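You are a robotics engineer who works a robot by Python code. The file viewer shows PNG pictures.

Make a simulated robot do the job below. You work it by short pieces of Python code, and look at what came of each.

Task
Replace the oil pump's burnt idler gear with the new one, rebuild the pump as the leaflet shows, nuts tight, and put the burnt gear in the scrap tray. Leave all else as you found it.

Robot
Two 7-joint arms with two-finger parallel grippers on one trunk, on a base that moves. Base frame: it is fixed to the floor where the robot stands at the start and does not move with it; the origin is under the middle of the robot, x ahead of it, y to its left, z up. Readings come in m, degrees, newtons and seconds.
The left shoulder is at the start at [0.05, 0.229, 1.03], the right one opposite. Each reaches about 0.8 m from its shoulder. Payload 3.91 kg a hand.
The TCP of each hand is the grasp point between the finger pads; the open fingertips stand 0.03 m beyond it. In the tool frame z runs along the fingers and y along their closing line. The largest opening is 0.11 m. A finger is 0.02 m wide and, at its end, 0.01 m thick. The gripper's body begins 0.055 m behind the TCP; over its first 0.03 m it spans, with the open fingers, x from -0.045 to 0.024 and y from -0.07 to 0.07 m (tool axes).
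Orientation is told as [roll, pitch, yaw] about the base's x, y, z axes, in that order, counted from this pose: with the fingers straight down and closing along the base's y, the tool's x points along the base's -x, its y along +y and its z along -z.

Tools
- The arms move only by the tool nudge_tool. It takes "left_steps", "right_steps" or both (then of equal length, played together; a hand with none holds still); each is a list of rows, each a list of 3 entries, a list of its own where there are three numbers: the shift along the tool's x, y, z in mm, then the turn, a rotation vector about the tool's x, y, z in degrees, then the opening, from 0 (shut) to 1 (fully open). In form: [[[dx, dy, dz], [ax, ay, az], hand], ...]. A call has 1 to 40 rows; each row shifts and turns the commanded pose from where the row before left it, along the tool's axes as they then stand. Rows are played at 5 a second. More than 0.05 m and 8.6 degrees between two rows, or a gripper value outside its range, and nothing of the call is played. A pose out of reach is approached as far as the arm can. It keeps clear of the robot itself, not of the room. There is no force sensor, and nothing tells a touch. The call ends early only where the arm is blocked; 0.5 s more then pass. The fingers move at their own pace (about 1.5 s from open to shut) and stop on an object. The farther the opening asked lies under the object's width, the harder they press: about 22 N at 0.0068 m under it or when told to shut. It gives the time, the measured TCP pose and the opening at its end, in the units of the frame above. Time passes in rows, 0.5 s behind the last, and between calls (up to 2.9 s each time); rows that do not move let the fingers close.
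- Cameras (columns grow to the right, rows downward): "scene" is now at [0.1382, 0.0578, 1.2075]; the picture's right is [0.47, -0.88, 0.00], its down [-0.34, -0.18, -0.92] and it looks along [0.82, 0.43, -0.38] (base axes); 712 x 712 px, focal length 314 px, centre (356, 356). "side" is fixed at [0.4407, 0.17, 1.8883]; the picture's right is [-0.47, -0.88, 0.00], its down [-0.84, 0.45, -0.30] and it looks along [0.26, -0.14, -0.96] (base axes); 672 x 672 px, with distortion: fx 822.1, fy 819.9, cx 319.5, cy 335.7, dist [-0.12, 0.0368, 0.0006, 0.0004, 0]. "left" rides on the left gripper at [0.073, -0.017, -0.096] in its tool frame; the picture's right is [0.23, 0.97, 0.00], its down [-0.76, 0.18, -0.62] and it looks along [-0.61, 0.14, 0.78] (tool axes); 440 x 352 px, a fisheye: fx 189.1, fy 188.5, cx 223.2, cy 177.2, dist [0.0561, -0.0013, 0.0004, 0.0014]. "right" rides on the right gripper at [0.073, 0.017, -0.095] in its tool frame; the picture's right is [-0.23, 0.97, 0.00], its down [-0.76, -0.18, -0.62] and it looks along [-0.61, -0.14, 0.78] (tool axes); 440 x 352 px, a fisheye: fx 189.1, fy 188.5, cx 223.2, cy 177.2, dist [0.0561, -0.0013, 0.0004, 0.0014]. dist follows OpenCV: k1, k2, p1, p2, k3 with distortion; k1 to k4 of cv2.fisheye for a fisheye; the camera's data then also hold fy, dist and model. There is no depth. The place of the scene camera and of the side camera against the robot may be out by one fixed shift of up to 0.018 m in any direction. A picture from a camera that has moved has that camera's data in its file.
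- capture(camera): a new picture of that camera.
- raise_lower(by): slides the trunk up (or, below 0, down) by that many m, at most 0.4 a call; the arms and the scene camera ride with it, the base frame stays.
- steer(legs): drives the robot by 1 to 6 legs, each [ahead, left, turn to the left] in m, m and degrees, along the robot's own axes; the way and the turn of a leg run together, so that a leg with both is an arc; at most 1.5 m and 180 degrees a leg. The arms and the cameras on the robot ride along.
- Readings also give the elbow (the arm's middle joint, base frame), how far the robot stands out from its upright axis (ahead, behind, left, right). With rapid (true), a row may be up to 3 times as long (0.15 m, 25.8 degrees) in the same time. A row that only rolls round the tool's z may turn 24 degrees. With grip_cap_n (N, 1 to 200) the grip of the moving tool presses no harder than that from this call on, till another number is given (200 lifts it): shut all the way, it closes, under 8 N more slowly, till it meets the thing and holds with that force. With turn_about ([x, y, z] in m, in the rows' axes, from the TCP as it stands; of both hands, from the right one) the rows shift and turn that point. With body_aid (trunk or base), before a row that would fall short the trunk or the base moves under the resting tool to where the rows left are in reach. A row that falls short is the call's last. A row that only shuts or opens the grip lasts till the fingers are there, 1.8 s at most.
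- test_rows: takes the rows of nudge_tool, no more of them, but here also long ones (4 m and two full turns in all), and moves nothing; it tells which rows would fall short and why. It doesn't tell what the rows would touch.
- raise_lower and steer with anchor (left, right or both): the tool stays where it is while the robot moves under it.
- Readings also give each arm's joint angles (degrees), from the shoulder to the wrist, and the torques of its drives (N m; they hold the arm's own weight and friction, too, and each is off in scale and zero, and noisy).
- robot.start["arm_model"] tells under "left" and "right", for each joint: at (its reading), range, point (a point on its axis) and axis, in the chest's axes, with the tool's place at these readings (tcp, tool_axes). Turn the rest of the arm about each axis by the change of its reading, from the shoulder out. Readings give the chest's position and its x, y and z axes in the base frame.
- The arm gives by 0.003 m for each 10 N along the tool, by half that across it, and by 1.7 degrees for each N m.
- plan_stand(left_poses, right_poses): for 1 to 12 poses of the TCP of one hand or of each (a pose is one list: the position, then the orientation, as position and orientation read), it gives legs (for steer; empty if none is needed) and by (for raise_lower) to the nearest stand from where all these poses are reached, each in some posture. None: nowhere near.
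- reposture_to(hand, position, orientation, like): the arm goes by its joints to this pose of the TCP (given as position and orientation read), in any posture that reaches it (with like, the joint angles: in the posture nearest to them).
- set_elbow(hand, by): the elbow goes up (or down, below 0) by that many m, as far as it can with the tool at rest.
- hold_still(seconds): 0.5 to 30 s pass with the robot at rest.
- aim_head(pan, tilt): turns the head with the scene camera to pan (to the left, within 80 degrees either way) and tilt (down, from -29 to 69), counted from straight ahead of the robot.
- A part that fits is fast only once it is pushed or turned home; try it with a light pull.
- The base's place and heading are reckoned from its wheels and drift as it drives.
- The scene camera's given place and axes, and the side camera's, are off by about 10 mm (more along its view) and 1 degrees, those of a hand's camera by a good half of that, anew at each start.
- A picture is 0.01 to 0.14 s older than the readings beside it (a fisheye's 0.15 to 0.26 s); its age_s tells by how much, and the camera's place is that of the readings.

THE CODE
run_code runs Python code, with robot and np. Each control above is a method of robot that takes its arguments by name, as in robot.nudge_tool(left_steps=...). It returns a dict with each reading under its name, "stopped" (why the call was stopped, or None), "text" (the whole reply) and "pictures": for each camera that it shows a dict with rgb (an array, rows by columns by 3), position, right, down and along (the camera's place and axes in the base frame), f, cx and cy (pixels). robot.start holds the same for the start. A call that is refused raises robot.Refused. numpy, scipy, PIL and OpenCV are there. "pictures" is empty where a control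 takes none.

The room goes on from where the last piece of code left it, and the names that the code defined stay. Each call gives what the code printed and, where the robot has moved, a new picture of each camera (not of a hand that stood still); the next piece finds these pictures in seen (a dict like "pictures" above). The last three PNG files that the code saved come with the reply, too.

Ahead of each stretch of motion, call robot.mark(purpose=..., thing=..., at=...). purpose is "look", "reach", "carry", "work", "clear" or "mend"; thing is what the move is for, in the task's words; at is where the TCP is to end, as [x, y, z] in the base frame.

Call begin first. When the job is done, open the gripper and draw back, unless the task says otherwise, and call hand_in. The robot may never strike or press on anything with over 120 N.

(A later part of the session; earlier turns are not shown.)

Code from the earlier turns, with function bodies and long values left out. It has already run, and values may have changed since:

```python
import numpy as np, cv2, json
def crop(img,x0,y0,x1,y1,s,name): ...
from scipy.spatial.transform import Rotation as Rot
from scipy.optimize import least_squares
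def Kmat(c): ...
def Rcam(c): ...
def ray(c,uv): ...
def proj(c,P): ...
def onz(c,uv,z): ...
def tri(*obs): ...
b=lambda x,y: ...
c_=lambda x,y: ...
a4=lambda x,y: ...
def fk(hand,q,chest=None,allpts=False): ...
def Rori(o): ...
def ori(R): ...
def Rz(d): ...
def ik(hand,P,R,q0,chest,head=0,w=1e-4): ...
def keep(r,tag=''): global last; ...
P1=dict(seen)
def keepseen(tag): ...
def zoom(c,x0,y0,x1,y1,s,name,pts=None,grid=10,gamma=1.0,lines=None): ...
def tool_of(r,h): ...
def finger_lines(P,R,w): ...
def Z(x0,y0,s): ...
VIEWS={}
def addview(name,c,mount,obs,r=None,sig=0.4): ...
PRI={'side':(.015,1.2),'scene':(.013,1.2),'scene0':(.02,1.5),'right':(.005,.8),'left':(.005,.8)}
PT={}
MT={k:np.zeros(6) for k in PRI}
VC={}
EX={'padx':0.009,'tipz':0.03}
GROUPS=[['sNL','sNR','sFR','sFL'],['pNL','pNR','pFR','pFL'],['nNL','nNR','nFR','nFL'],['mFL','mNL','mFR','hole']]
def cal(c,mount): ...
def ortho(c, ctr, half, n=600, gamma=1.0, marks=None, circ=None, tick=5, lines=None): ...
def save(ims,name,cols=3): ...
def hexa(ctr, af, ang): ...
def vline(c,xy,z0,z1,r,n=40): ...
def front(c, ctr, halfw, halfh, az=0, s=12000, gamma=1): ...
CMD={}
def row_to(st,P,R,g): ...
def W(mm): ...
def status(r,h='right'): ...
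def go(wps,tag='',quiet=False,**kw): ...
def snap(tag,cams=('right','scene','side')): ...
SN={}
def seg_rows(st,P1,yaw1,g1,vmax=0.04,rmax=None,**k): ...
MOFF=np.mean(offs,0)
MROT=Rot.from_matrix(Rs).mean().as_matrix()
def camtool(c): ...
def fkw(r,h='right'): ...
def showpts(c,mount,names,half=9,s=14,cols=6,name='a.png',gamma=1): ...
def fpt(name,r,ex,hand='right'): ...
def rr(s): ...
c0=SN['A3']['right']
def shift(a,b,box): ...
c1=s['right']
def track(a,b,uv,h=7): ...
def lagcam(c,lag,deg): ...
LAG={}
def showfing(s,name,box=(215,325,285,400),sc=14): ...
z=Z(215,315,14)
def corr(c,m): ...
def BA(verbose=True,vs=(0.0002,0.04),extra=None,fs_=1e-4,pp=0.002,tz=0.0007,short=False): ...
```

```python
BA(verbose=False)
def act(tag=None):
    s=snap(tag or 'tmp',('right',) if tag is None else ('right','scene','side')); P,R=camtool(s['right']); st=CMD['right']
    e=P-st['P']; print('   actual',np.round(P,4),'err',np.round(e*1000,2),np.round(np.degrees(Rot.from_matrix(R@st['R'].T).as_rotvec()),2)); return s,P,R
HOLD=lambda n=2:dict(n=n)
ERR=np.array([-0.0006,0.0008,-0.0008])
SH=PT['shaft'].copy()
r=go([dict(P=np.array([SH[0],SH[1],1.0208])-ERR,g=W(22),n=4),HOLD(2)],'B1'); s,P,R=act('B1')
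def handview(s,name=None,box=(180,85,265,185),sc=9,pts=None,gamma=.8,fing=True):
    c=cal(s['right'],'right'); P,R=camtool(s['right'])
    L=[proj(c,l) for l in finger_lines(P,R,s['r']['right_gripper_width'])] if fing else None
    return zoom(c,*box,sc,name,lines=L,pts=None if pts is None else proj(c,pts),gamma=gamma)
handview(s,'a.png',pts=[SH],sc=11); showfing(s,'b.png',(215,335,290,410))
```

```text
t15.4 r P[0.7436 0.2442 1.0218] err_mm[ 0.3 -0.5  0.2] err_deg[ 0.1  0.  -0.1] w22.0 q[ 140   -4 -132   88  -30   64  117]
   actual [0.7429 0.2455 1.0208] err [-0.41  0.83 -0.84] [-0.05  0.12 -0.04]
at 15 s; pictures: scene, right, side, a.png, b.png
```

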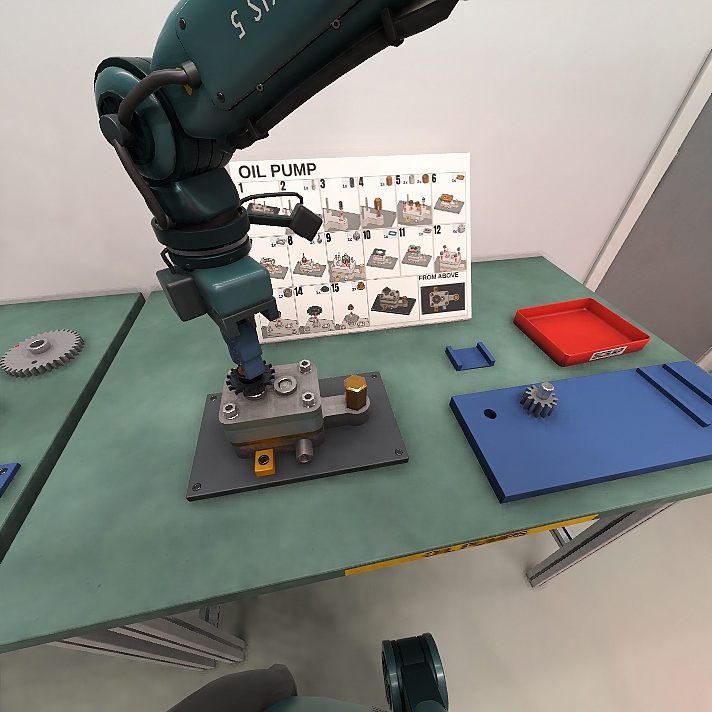

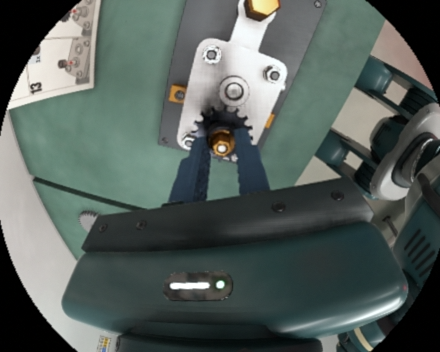

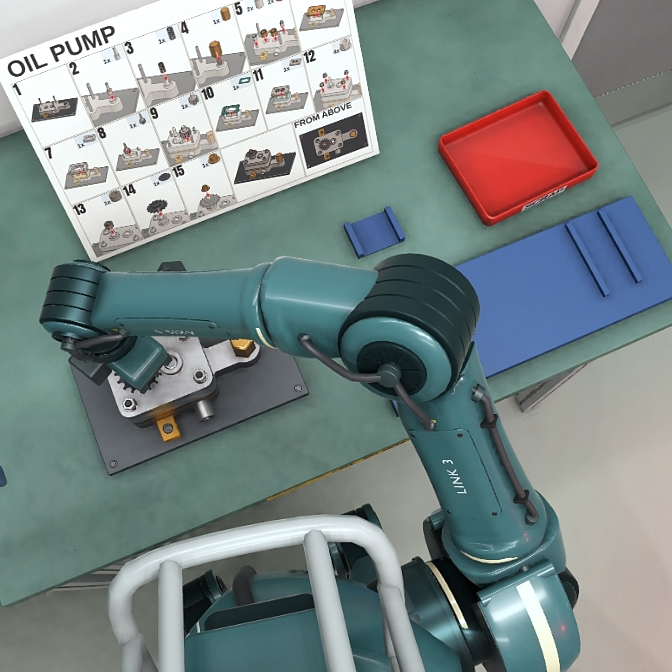

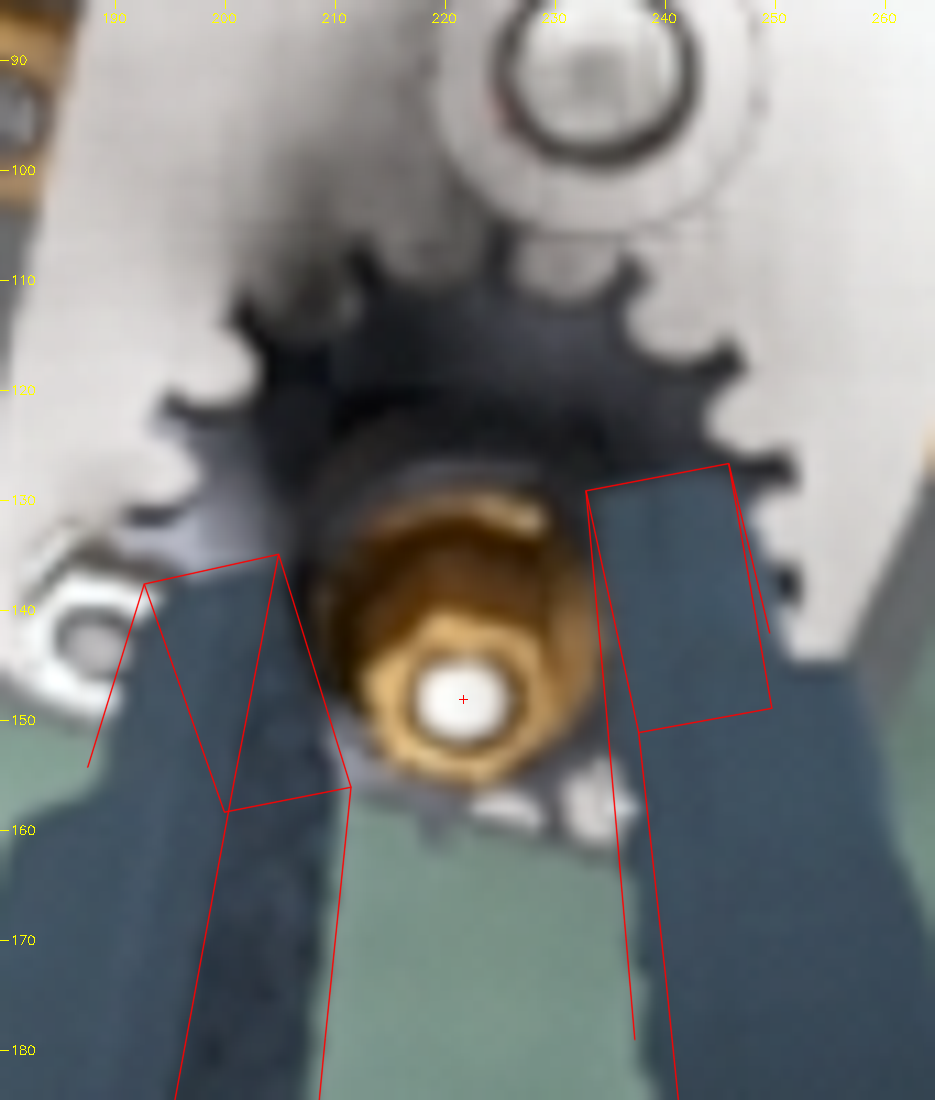

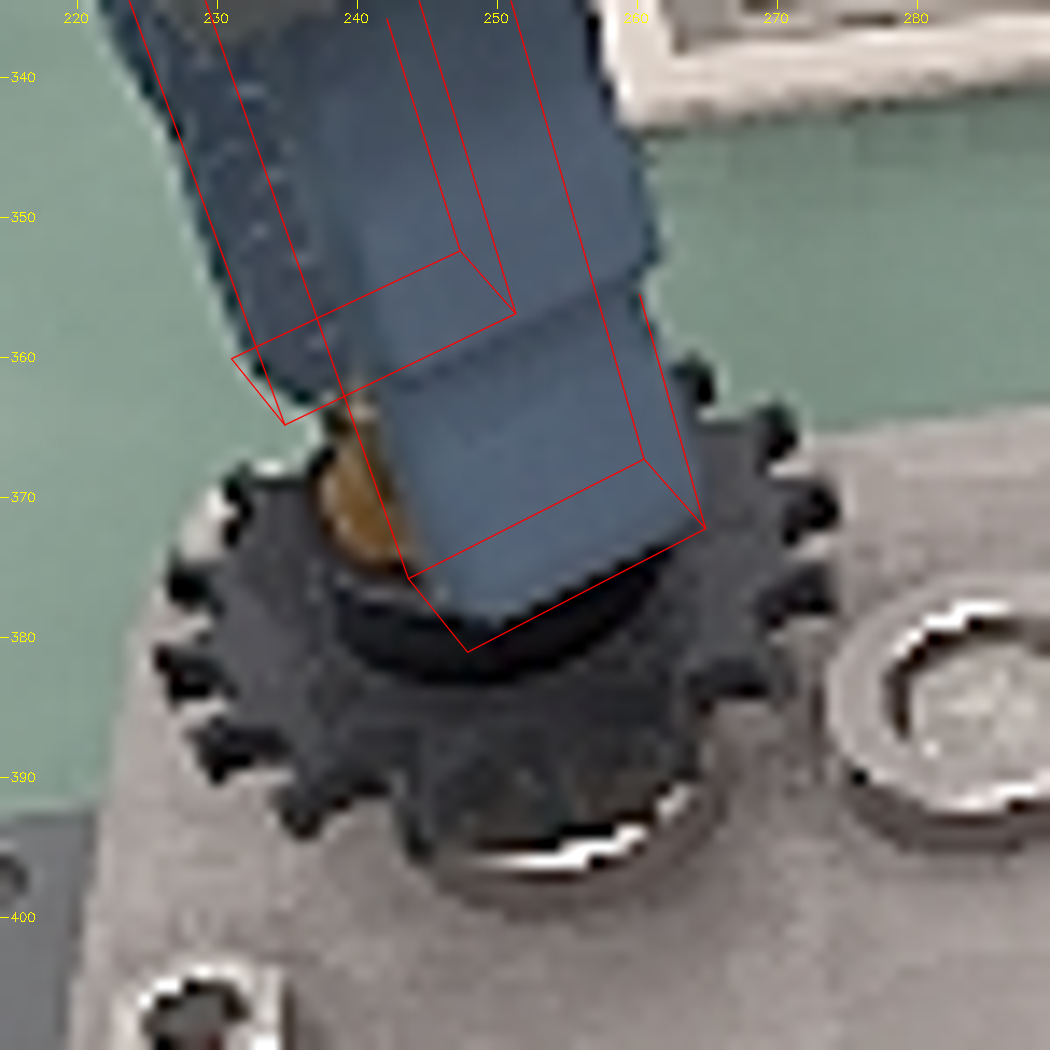

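```python
robot.mark(purpose='work',thing='flange nut',at=[SH[0],SH[1],1.021])
r=go([dict(g=0,n=1),HOLD(1)],'B2'); s,P,R=act('B2'); print(r['right_joint torques'])
r=go([dict(yaw=-245.7+34,n=4),HOLD(2)],'B3'); s,P,R=act('B3'); print(r['right_joint torques'])
save([handview(SN['B2'],fing=False,sc=8),handview(s,fing=False,sc=8)],'a.png')
save([zoom(SN[t]['scene'],215,335,290,410,9,None,gamma=.7) for t in('B2','B3')],'b.png')
```

```text
t16.2 r P[0.7438 0.2443 1.0219] err_mm[ 0.5 -0.4  0.3] err_deg[ 0.1  0.  -0.1] w12.3 q[ 140   -4 -132   88  -30   64  117]
   actual [0.7431 0.2456 1.0209] err [-0.21  0.94 -0.73] [-0.04  0.12 -0.05]
[7.95, 4.37, 2.72, -3.72, 0.01, 0.1, -0.01]
t17.5 r P[0.744  0.2445 1.022 ] err_mm[ 0.7 -0.2  0.4] err_deg[-0.1 -0.1 -0. ] w12.3 q[ 135    0 -125   88  -39   68   89]
   actual [0.7436 0.2464 1.0207] err [ 0.34  1.75 -0.85] [ 0.   -0.17  0.01]
[8.47, 3.88, 3.15, -3.28, 0.0, 0.12, 0.09]
at 18 s; pictures: scene, right, side, a.png, b.png
```

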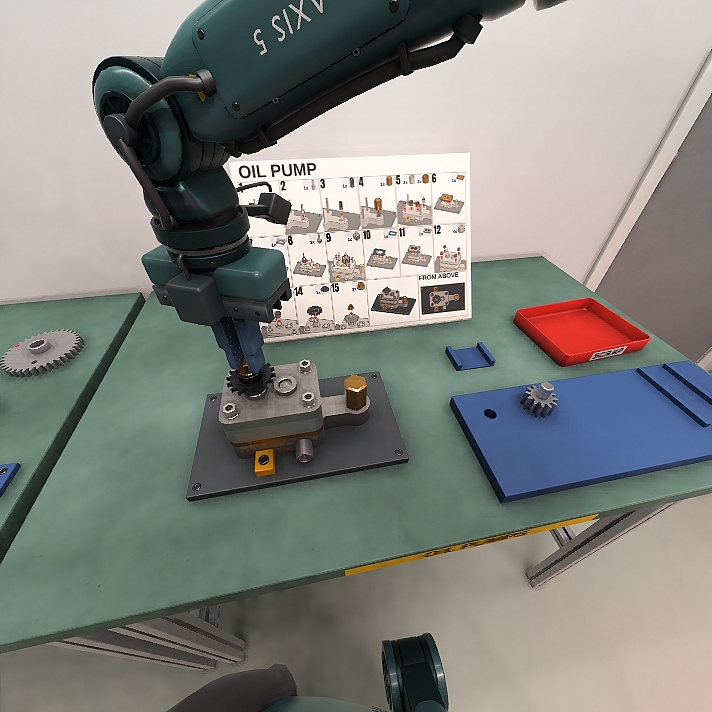

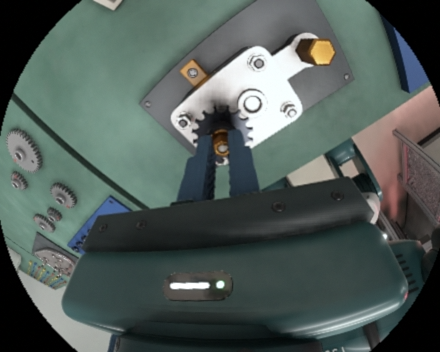

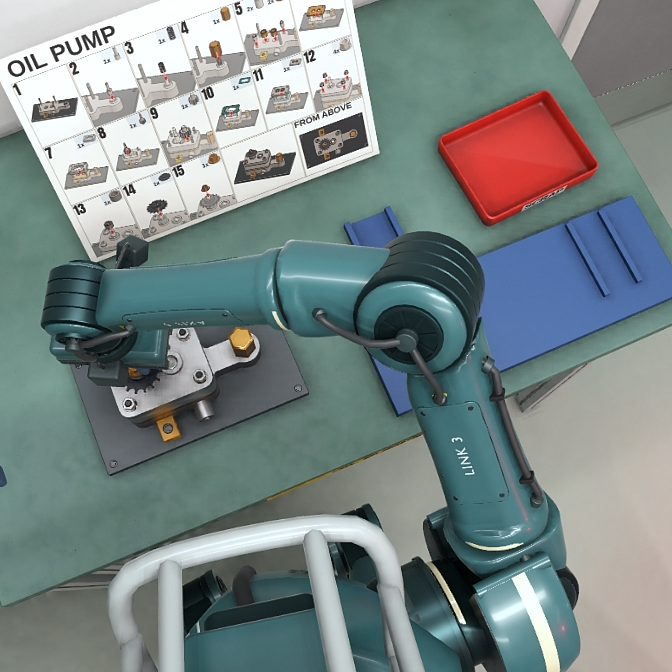

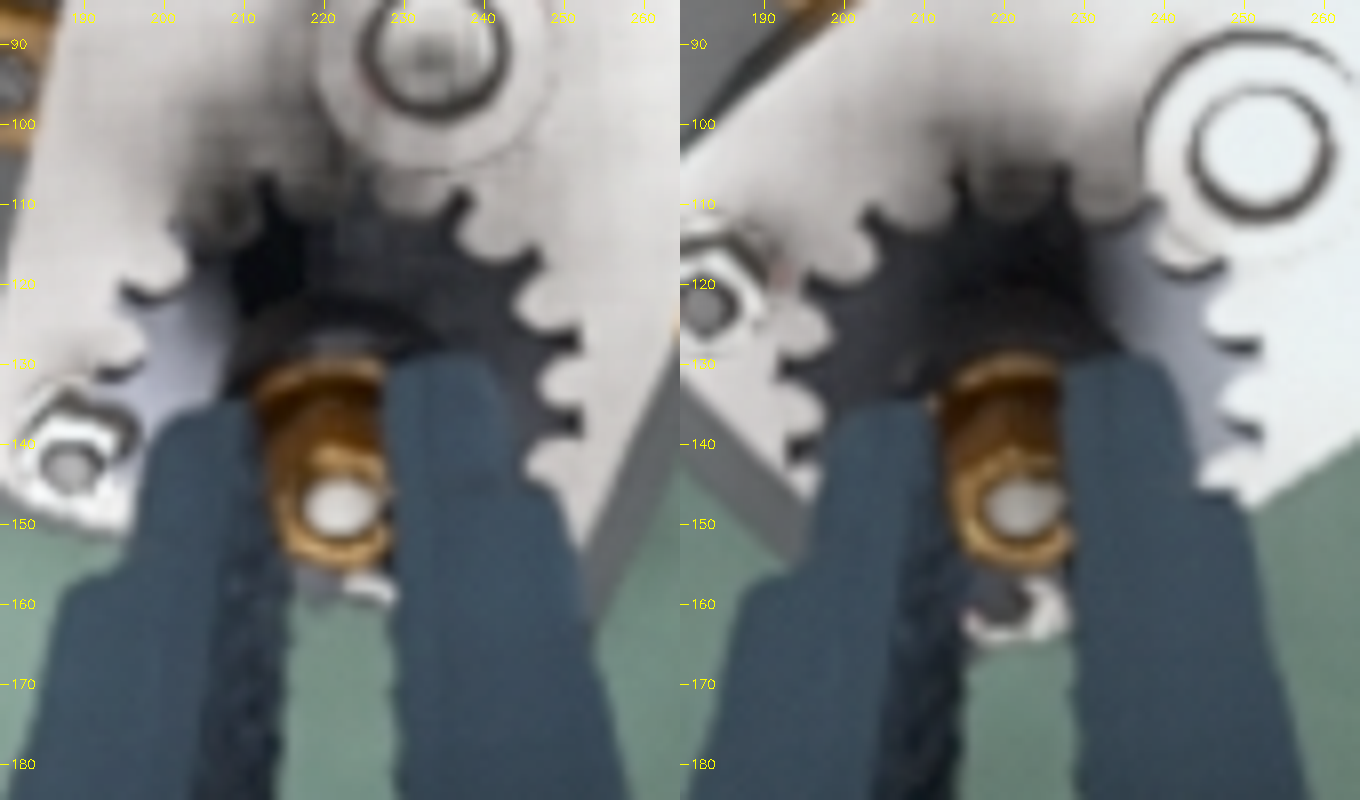

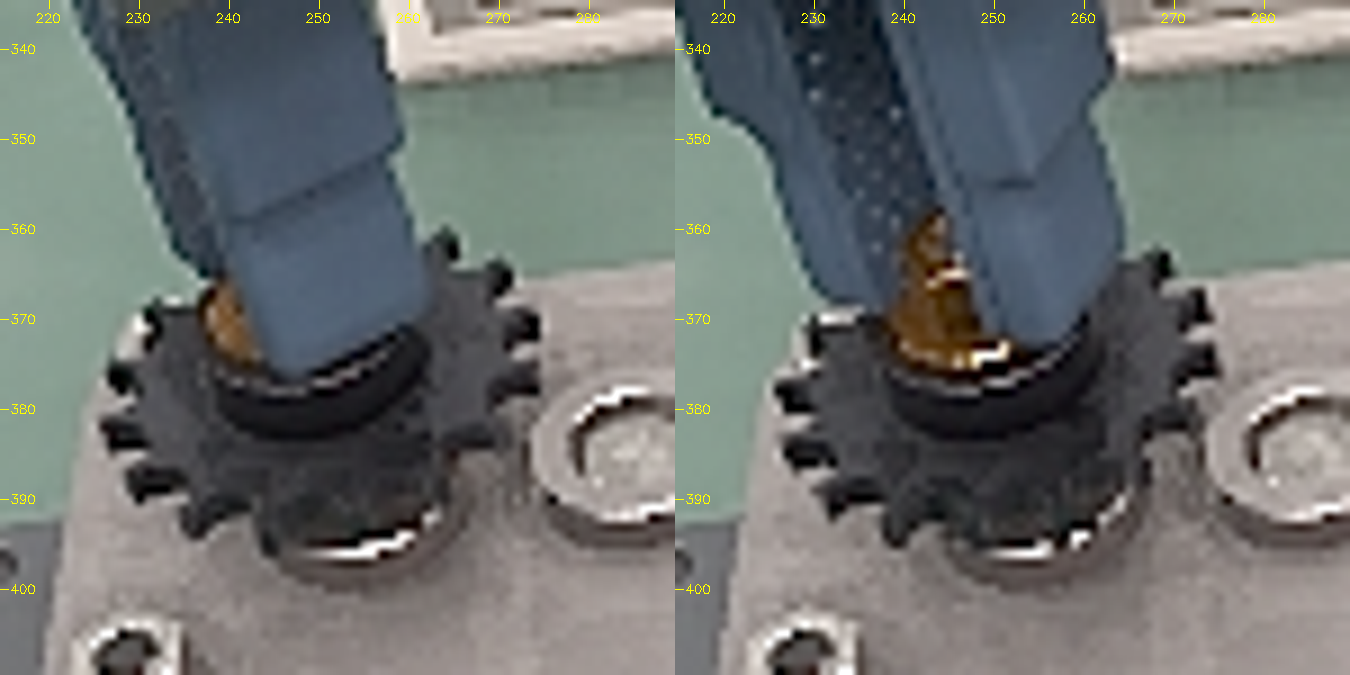

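```python
def phase(c,ctr,z,N,r0,r1,amin=0,amax=360,ret=False):
    a=np.radians(np.arange(amin,amax,0.5)); rs=np.linspace(r0,r1,6)
    Pw=np.stack([ctr[0]+rs[:,None]*np.cos(a),ctr[1]+rs[:,None]*np.sin(a),np.full((6,len(a)),z)],-1)
    uv=proj(c,Pw.reshape(-1,3)).reshape(6,len(a),2).astype(np.float32)
    g=cv2.remap(cv2.cvtColor(c['rgb'],cv2.COLOR_RGB2GRAY).astype(np.float32),uv[...,0],uv[...,1],cv2.INTER_LINEAR).mean(0)
    from scipy.ndimage import uniform_filter1d
    m=uniform_filter1d(g,int(720/N),mode='nearest'); g=(g-m)/m
    F=(g*np.exp(1j*N*a)*np.hanning(len(a))).mean()
    return round(float(np.degrees(np.angle(-F))/N%(360/N)),2),round(float(abs(F)),3)   # angle of dark teeth
r=go([dict(yaw=-245.7+45,n=1),HOLD(2)],'B4'); s,P,R=act('B4'); print(r['right_joint torques'])
for t in ('B1','B2','B3','B4'): print(t,phase(cal(SN[t]['scene'],'scene'),SH,0.9755,16,0.023,0.026,110,290))
```

```text
t18.2 r P[0.7445 0.2453 1.022 ] err_mm[1.2 0.6 0.4] err_deg[-0.1 -0.3 -0.1] w12.3 q[ 133    1 -123   88  -42   69   80]
   actual [0.7436 0.2469 1.0209] err [ 0.31  2.19 -0.65] [ 0.05 -0.26 -0.15]
[8.74, 4.42, 3.36, -3.35, 0.03, 0.1, 0.07]
B1 (3.1, 0.037)
B2 (1.39, 0.019)
B3 (8.4, 0.044)
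B4 (9.15, 0.049)
at 18 s; pictures: scene, right, side
```

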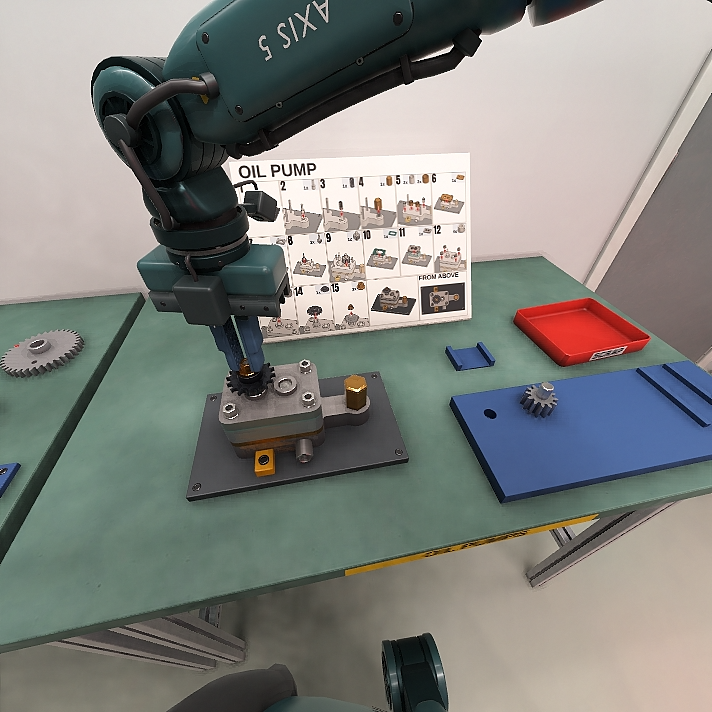

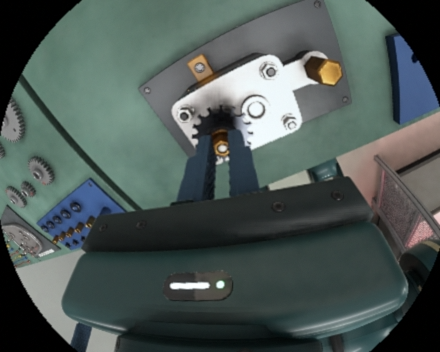

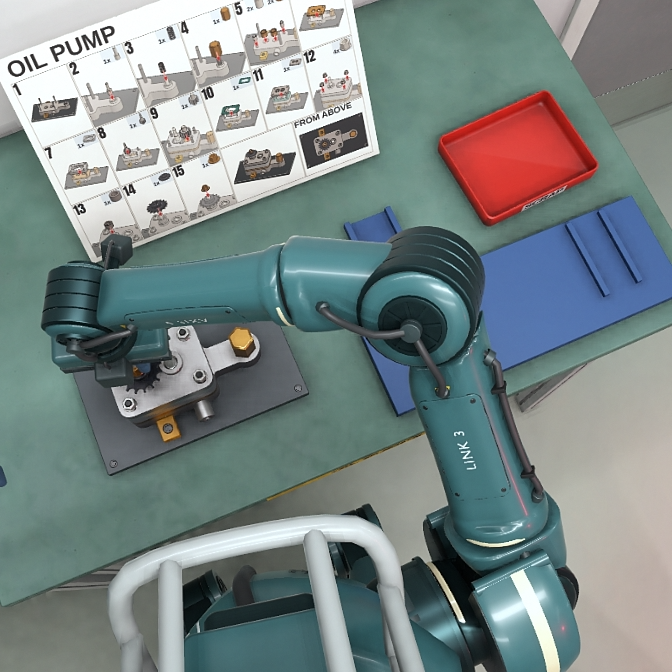

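```python
from scipy.ndimage import map_coordinates
from scipy.optimize import minimize
def gray(c): return cv2.cvtColor(c['rgb'],cv2.COLOR_RGB2GRAY).astype(np.float32)
def samp(c,G,Pw):
    uv=proj(c,Pw.reshape(-1,3)); return map_coordinates(G,[uv[:,1],uv[:,0]],order=3 if False else 1,mode='nearest').reshape(Pw.shape[:-1])
def findcirc(c,P,r,sign=1,d=0.0007,rng=0.0025,arc=(0,360),G=None):
    # centre of a circular edge of radius r on the plane z=P[2]; sign=+1: brighter outside
    G=gray(c) if G is None else G; a=np.radians(np.arange(arc[0],arc[1],6)); U=np.stack([np.cos(a),np.sin(a),0*a],1)
    def sc(x):
        C=np.array(P)+[x[0],x[1],0]; e=sign*(samp(c,G,C+U*(r+d))-samp(c,G,C+U*(r-d))); return -np.mean(np.sign(e)*np.sqrt(np.abs(e)))
    g=np.arange(-rng,rng+1e-9,0.0005); best=min(((sc((x,y)),x,y) for x in g for y in g))
    s=minimize(lambda x:sc(x/1000),np.array(best[1:])*1000,method='Nelder-Mead',options=dict(xatol=0.01,fatol=1e-4,initial_simplex=np.array(best[1:])*1000+np.array([[0,0],[.3,0],[0,.3]])))
    return np.array(P)+[s.x[0]/1000,s.x[1]/1000,0],-s.fun
for t in ('A3b','B1','B2','B3','B4'):
    c=cal(SN[t]['right'],'right'); out=[]
    for p in ('nFL','nFR','nNR'):
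        q,sc_=findcirc(c,PT[p],0.004); out.append('%s %s %.1f'%(p,np.round((q-PT[p])[:2]*1000,2),sc_))
    q,sc_=findcirc(c,SH,0.0033,-1); out.append('sh %s %.1f'%(np.round((q-SH)[:2]*1000,2),sc_))
    print(t,out)
```

```text
A3b ['nFL [-0.29  0.01] 8.0', 'nFR [0.04 0.31] 10.3', 'nNR [-0.15  0.37] 10.4', 'sh [-0.26  0.23] 8.2']
B1 ['nFL [-0.34  0.28] 5.3', 'nFR [-0.02  0.7 ] 10.6', 'nNR [0.   0.62] 10.5', 'sh [-0.    0.15] 8.8']
B2 ['nFL [-0.27  0.28] 8.8', 'nFR [0.05 0.79] 10.4', 'nNR [0.09 0.71] 10.5', 'sh [-0.09 -0.08] 8.4']
B3 ['nFL [0.46 0.96] 9.3', 'nFR [0.75 1.49] 9.9', 'nNR [1.13 1.32] 6.5', 'sh [0.64 0.23] 6.5']
B4 ['nFL [0.39 1.33] 10.1', 'nFR [0.84 1.79] 10.2', 'nNR [1.06 1.74] 6.3', 'sh [0.71 0.97] 8.7']
at 18 s; pictures: none, as the robot has not moved
```

```python
def cmdcam(s,hand='right'):
    st=s['cmd'][hand]; d=dict(s[hand]); d['position']=st['P']+st['R']@MOFF
    d['right'],d['down'],d['along']=(st['R']@MROT).T; return d
P0=CMD['right']['P'].copy()
try:
    r=go([dict(P=P0+[0,0,0.001],yaw=34.3,rmax=23.5),HOLD(2)],'B5'); print('roll with lift ok')
except robot.Refused as e:
    print(e); r=go([dict(P=P0+[0,0,0.0007],yaw=-200.7+8,n=1),dict(yaw=34.3),HOLD(2)],'B5')
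s,P,R=act('B5'); print(r['right_joint torques'])
save([handview(SN['B4'],fing=False,sc=8),handview(s,fing=False,sc=8)],'a.png')
save([zoom(SN[t]['scene'],215,335,290,410,9,None,gamma=.7) for t in('B4','B5')],'b.png')
print(phase(cal(s['scene'],'scene'),SH,0.9755,16,0.023,0.026,110,290))
```

```text
t20.9 r P[0.7445 0.245  1.0225] err_mm[ 1.2  0.3 -0.1] err_deg[0.2 0.  0.1] w12.3 q[ 108   10  -92   88  -72   92 -140]
roll with lift ok
   actual [0.7447 0.245  1.0216] err [ 1.36  0.3  -1.  ] [0.19 0.16 0.03]
[9.39, 2.52, 5.76, -1.35, -0.16, 0.13, -0.04]
(12.11, 0.065)
at 21 s; pictures: scene, right, side, a.png, b.png
```

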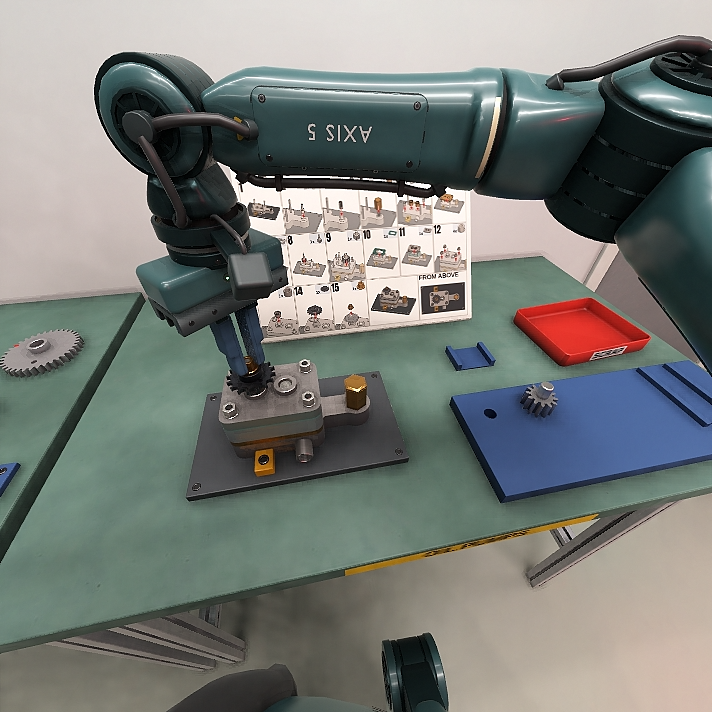

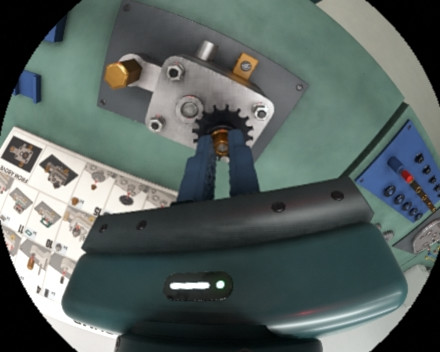

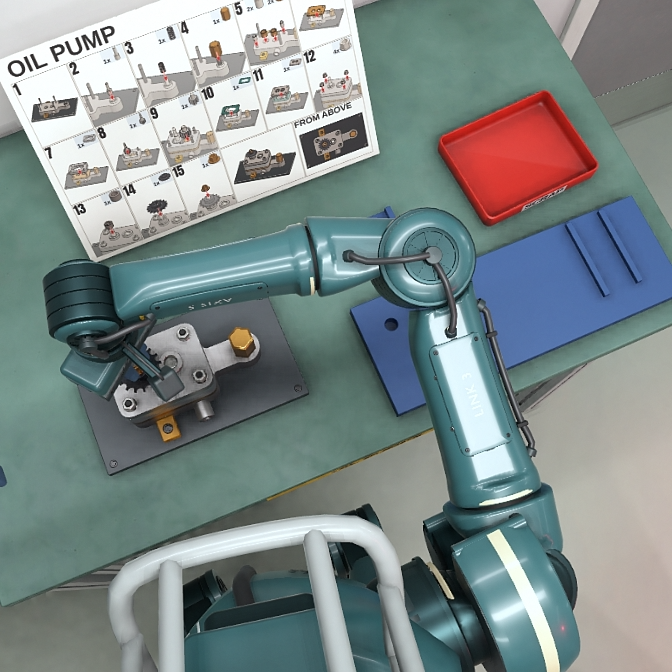

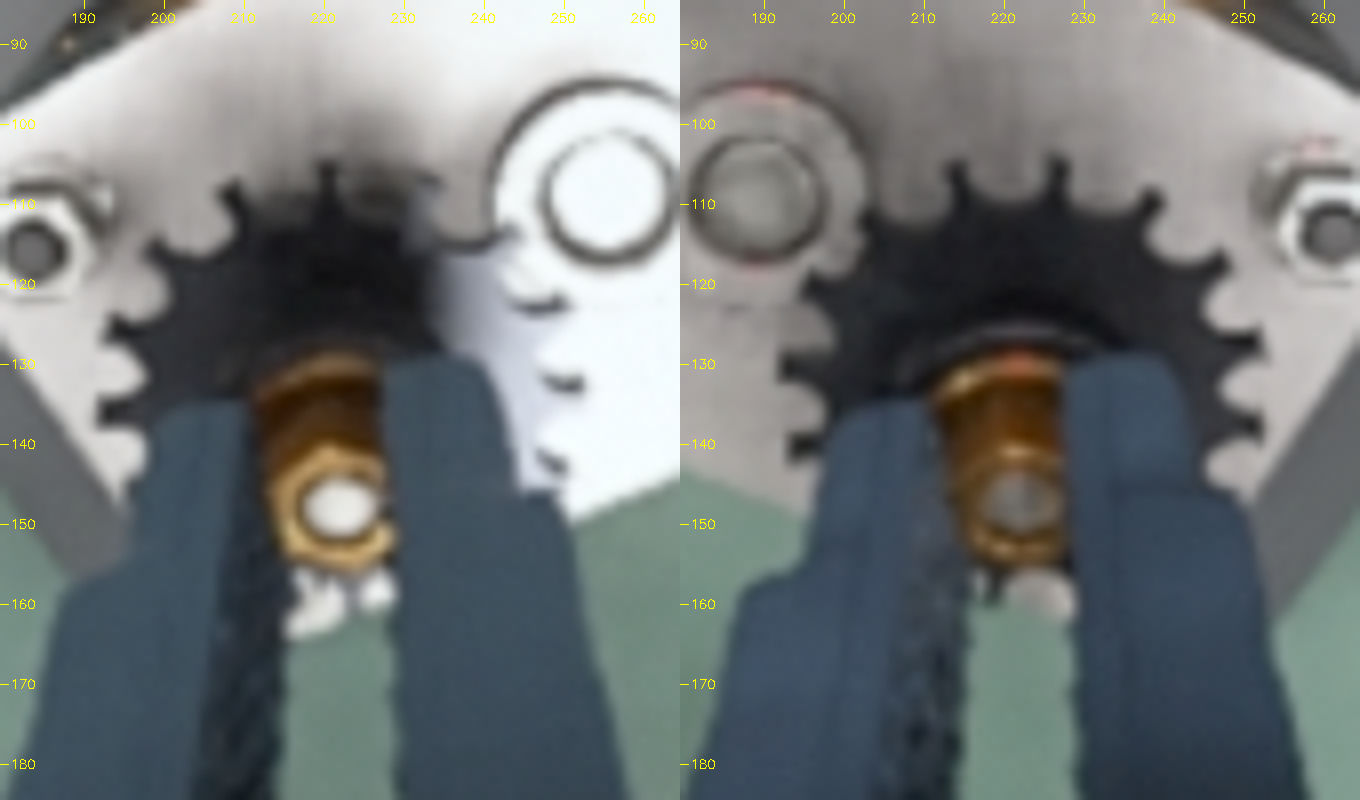

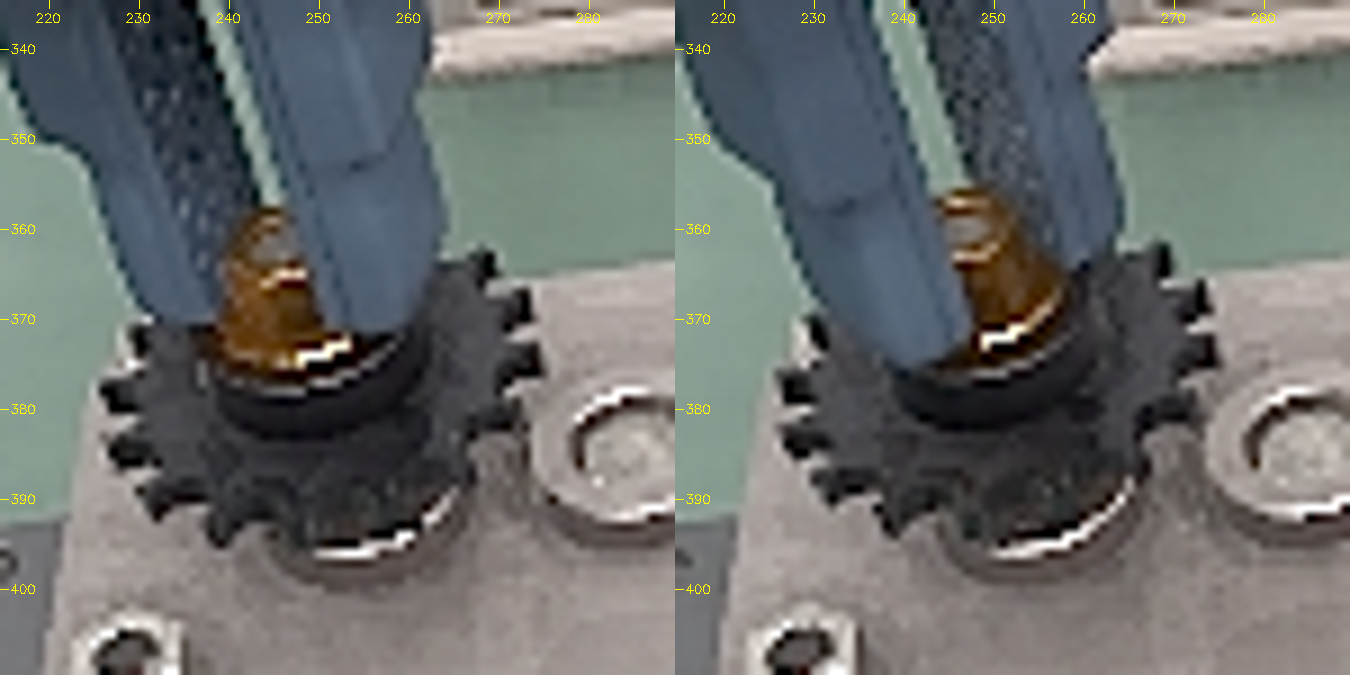

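```python
def autoview(name,s,pts,usecmd=True,minscore=7,sig=0.3):
    c0=cmdcam(s) if usecmd else s['right']; c=cal(c0,'right'); G=gray(c); obs={}
    for p,(r_,sg) in pts.items():
        uv=proj(c,PT[p])[0]
        if not(8<uv[0]<432 and 8<uv[1]<200): continue
        q,sc_=findcirc(c,PT[p],r_,sg,G=G,rng=0.002)
        if sc_>minscore: obs[p]=tuple(proj(c,q)[0])
    addview(name,c0,'right',obs,r=dict(s['r'],camR=c0),sig=sig); return obs
STUD={p:(0.004,1) for p in('nNL','nNR','nFL','nFR')}
for k,t in (('A1','A1'),('A2','A2'),('A3b','A3b')):
    VIEWS[k]['c']=cmdcam(SN[t]); VIEWS[k]['r']=dict(SN[t]['r'],camR=VIEWS[k]['c'])
for k,t in (('scA2','A2'),('scA3','A3b')): VIEWS[k]['r']=dict(SN[t]['r'],camR=cmdcam(SN[t]))
c_st=cmdcam(dict(right=P1['right'],cmd={'right':dict(P=np.array([0.7323,0.185,1.2123]),R=Rori([0,0,-4.65]))}))
VIEWS['right1']['c']=c_st
for k in ('side0','scene1','right1','left1'): VIEWS[k]['r']['camR']=c_st
for t in ('B1','B4','B5'): print(t,list(autoview(t,SN[t],STUD)))
VIEWS['B1']['obs']['shaft']=Z(180,85,11)(462,699)
zoom(SN['B5']['right'],90,0,320,165,6.5,'a.png',pts=proj(cal(VIEWS['B5']['c'],'right'),[PT[p] for p in PT]))
zoom(SN['B4']['right'],130,0,360,165,6.5,'b.png',pts=proj(cal(VIEWS['B4']['c'],'right'),[PT[p] for p in PT]))
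BA(vs=(0.0004,0.12))
for k in VC: print(k,VC[k][:3]*1000,np.degrees(VC[k][3:]))
```

```text
B1 ['nNR', 'nFR']
B4 ['nFL', 'nFR']
B5 ['nNL', 'nNR', 'nFR']
side0 rms 0.21 {}
scene1 rms 0.24 {'F+f': [0.3, -0.7]}
right1 rms 0.25 {'F-f': [0.1, 0.9]}
left1 rms 0.20 {}
scene0 rms 0.35 {'mFL': [-0.9, 0.1], 'sNL': [0.1, 0.7]}
A1 rms 0.18 {'pFL': [-0.7, -0.1]}
A2 rms 0.25 {'F+n': [-0.8, -0.0]}
A3b rms 0.29 {'F-n': [0.7, -0.5]}
scA2 rms 0.66 {'F-f': [0.9, 0.4], 'F+f': [-0.4, 0.8]}
scA3 rms 0.26 {}
B1 rms 0.09 {}
B4 rms 0.14 {}
B5 rms 0.16 {}
side [-3.9066 -7.9279 18.0017] [-1.2139  0.0668  0.3033] [-0.      0.      0.0002]
scene [  9.2854 -15.0576  16.5519] [-0.5576 -0.1229 -0.3632] [ 0.      0.0006 -0.0088]
scene0 [ 16.0266 -16.9914  19.7567] [-0.938  -0.6324 -0.0429] [ 0.     -0.0001 -0.0001]
right [ 1.5685  7.5713 -3.5312] [-0.2478 -0.1418 -0.3545] [-0.     -0.0003 -0.0007]
left [-5.0519  0.2264  5.2692] [0.1124 0.7365 0.1677] [ 0.     -0.0002  0.0001]
cap [0.7316 0.1244 0.9404] [0.5 0.4 1.1]
clamp [0.6876 0.2513 0.889 ] [0.6 0.4 1.3]
clampF [0.7991 0.241  0.8895] [0.6 0.5 2.2]
gear [ 0.668  -0.1222  0.9256] [1.1 1.1 1.4]
hole [ 0.6746 -0.0539  0.882 ] [1.  0.9 1.3]
idl [0.7398 0.2098 0.954 ] [0.4 0.3 1.3]
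mFL [ 0.7163 -0.0184  0.882 ] [0.9 0.8 1.3]
mFR [ 0.6779 -0.4304  0.882 ] [1.8 2.1 1.3]
mNL [ 0.5709 -0.0042  0.882 ] [0.9 0.8 1.3]
nFL [0.7729 0.2678 0.9591] [0.4 0.4 0.9]
nFR [0.7646 0.182  0.9591] [0.3 0.3 0.9]
nNL [0.7179 0.2731 0.9591] [0.3 0.3 0.9]
nNR [0.7099 0.1871 0.9591] [0.3 0.3 0.9]
pFL [0.8292 0.3275 0.8733] [0.7 0.6 1.3]
pFR [0.804  0.0636 0.8734] [0.9 0.7 1.3]
pNL [0.6739 0.3415 0.8734] [0.6 0.6 1.2]
pNR [0.6487 0.078  0.8734] [0.7 0.6 1.3]
sFL [0.8184 0.3181 0.8742] [0.6 0.6 1.2]
sFR [0.795  0.0747 0.8742] [0.7 0.6 1.2]
sNL [0.6831 0.3311 0.8742] [0.5 0.5 1.1]
sNR [0.6597 0.0875 0.8742] [0.6 0.5 1.1]
shaft [0.7431 0.2448 0.999 ] [0.3 0.3 0.9]
cost 64.1 [0.0091 0.03  ] {'A1': np.float64(2.8546639370842106), 'A2': np.float64(1.2728480512009703)} studs [86.4, 86.2, 55.3, 55.0]
right1 [ 0.2497  0.0206 -0.079 ] [0.003  0.0571 0.0006]
left1 [-0.0289  0.0014  0.0299] [0.0025 0.0151 0.0038]
A1 [-0.1499  0.2931 -0.5133] [-0.1604 -0.0696 -0.092 ]
A2 [-0.0366  0.2582 -0.3017] [-0.0343  0.0747  0.0733]
A3b [ 0.0614 -0.0855 -0.1185] [-0.011   0.0618 -0.0511]
B1 [ 0.0788 -0.0771 -0.1964] [ 0.0481  0.0196 -0.0075]
B4 [-0.078  -0.0515 -0.1636] [ 0.0331 -0.0399  0.0237]
B5 [-0.1335 -0.0142 -0.2863] [ 0.0256 -0.0721  0.0422]
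at 21 s; pictures: a.png, b.png
```

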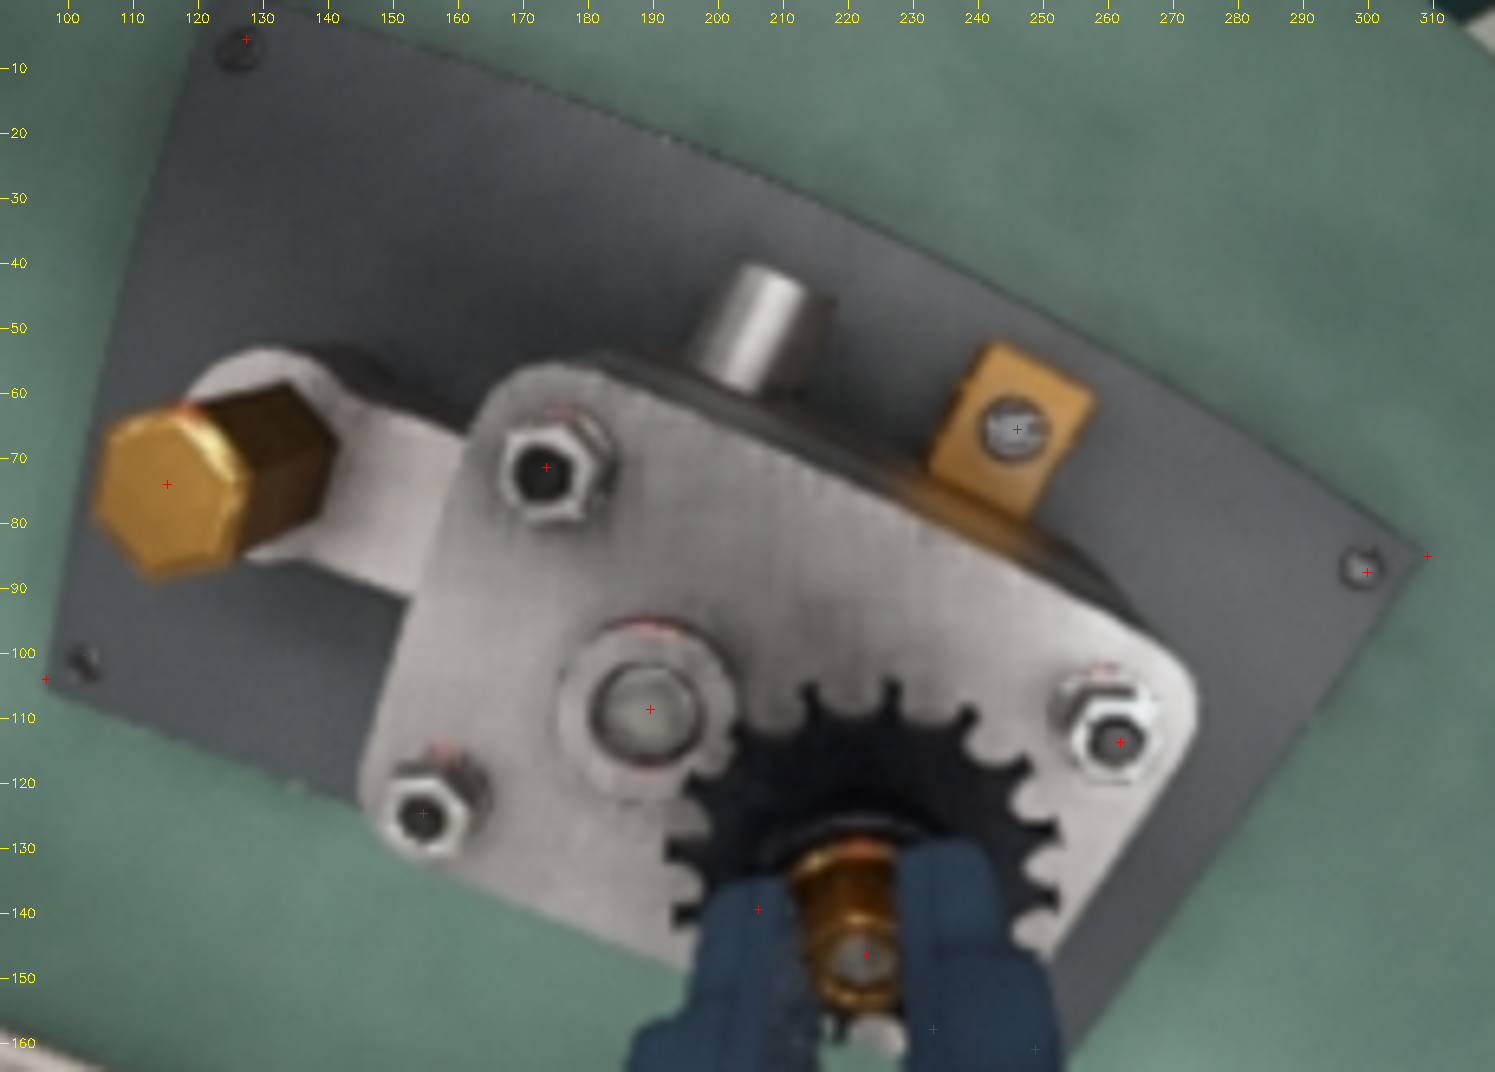

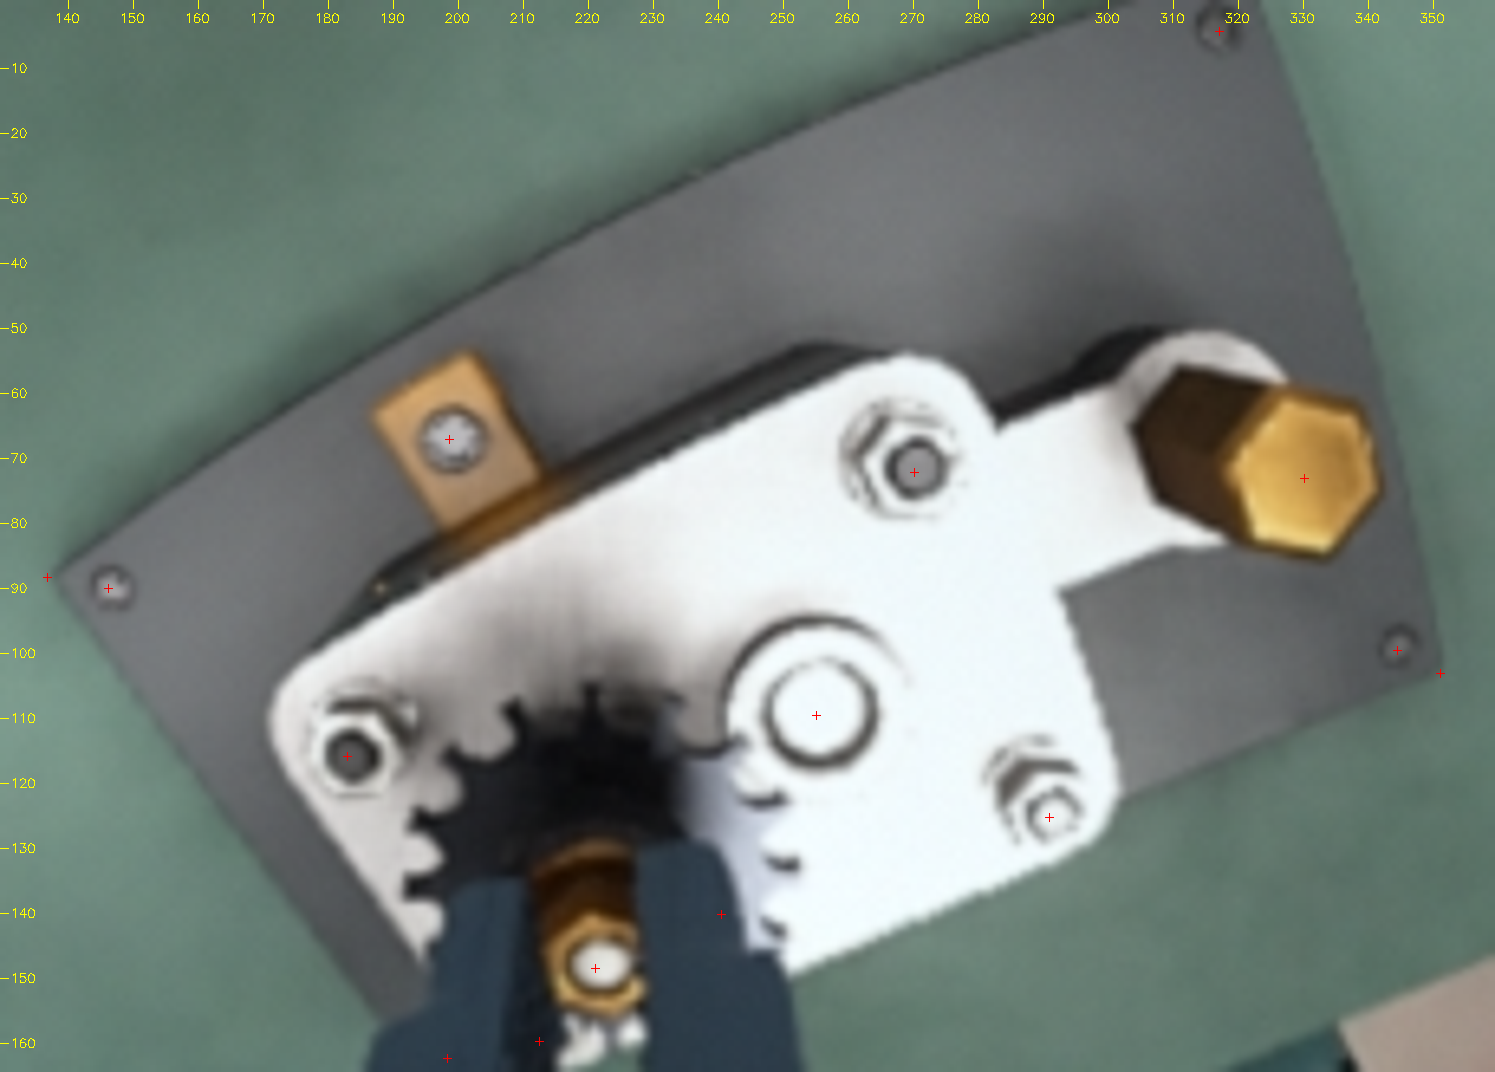

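```python
z=Z(90,0,6.5); VIEWS['B5']['obs'].update({'sNR':z(239,48),'sNL':z(1361,567),'sFR':z(84,665),'clamp':z(1012,430),'idl':z(647,714),'cap':z(166,494)})
z=Z(130,0,6.5); VIEWS['B4']['obs'].update({'sFL':z(111,587),'sFR':z(1218,29),'sNR':z(1398,646),'clampF':z(452,437),'idl':z(820,712),'cap':z(1306,473),'nNR':z(1053,814)})
BA(vs=(0.0004,0.12),short=True)
SH=PT['shaft'].copy(); print(SH,CMD['right']['P'])
def stroke(xy,z0,dz,y0,y1,tag,gopen=20,hold=2,**kw):
    return go([dict(g=W(gopen),n=1),dict(P=[xy[0],xy[1],z0],yaw=y0,rmax=23.5),HOLD(1),dict(g=0,n=1),dict(P=[xy[0],xy[1],z0+dz],yaw=y1,rmax=23.5)]+([HOLD(hold)] if hold else []),tag,**kw)
r=stroke(SH,1.0226,0.001,-265.7,34.3,'C1'); s,P,R=act('C1'); print(r['right_joint torques'])
save([handview(SN['B5'],fing=False,sc=8),handview(s,fing=False,sc=8)],'a.png')
save([zoom(SN[t]['scene'],215,335,290,410,9,None,gamma=.7) for t in('B5','C1')],'b.png')
print(phase(cal(s['scene'],'scene'),SH,0.9755,16,0.023,0.026,110,290))
```

```text
side [-3.7043 -8.2444 17.9133] [-1.2263  0.052   0.2508] [-0.     -0.      0.0002]
scene [  9.5477 -15.3766  16.5973] [-0.577  -0.1648 -0.4058] [ 0.      0.0006 -0.0095]
scene0 [ 16.735  -16.9012  19.4546] [-0.9588 -0.7044 -0.054 ] [ 0.     -0.0001 -0.0001]
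right [ 1.3148  7.8585 -3.5611] [-0.1451 -0.0676 -0.307 ] [-0.     -0.0003 -0.0008]
left [-5.2817  0.1599  4.9815] [0.15   0.8352 0.1365] [ 0.     -0.0003  0.0001]
hole [ 0.6748 -0.0541  0.8817] [0.9 0.9 1.3]
nNL [0.7179 0.2732 0.9588] [0.3 0.3 0.9]
shaft [0.7431 0.2449 0.9988] [0.3 0.3 0.9]
cost 71.9 [0.0091 0.03  ] {'A1': np.float64(2.872997092817311), 'A2': np.float64(1.303131762905861)} studs [86.6, 86.4, 55.3, 55.1]
[0.7431 0.2449 0.9988] [0.7433 0.2447 1.0226]
t28.3 r P[0.7432 0.2441 1.0232] err_mm[ 0.1 -0.8 -0.4] err_deg[0.3 0.2 0.2] w12.3 q[ 107   10  -90   88  -73   93 -140]
   actual [0.7422 0.2453 1.0227] err [-0.86  0.38 -0.86] [0.31 0.25 0.17]
[9.43, 1.65, 4.65, -1.78, -0.29, 0.03, 0.11]
(13.08, 0.091)
at 28 s; pictures: scene, side, a.png, b.png
```

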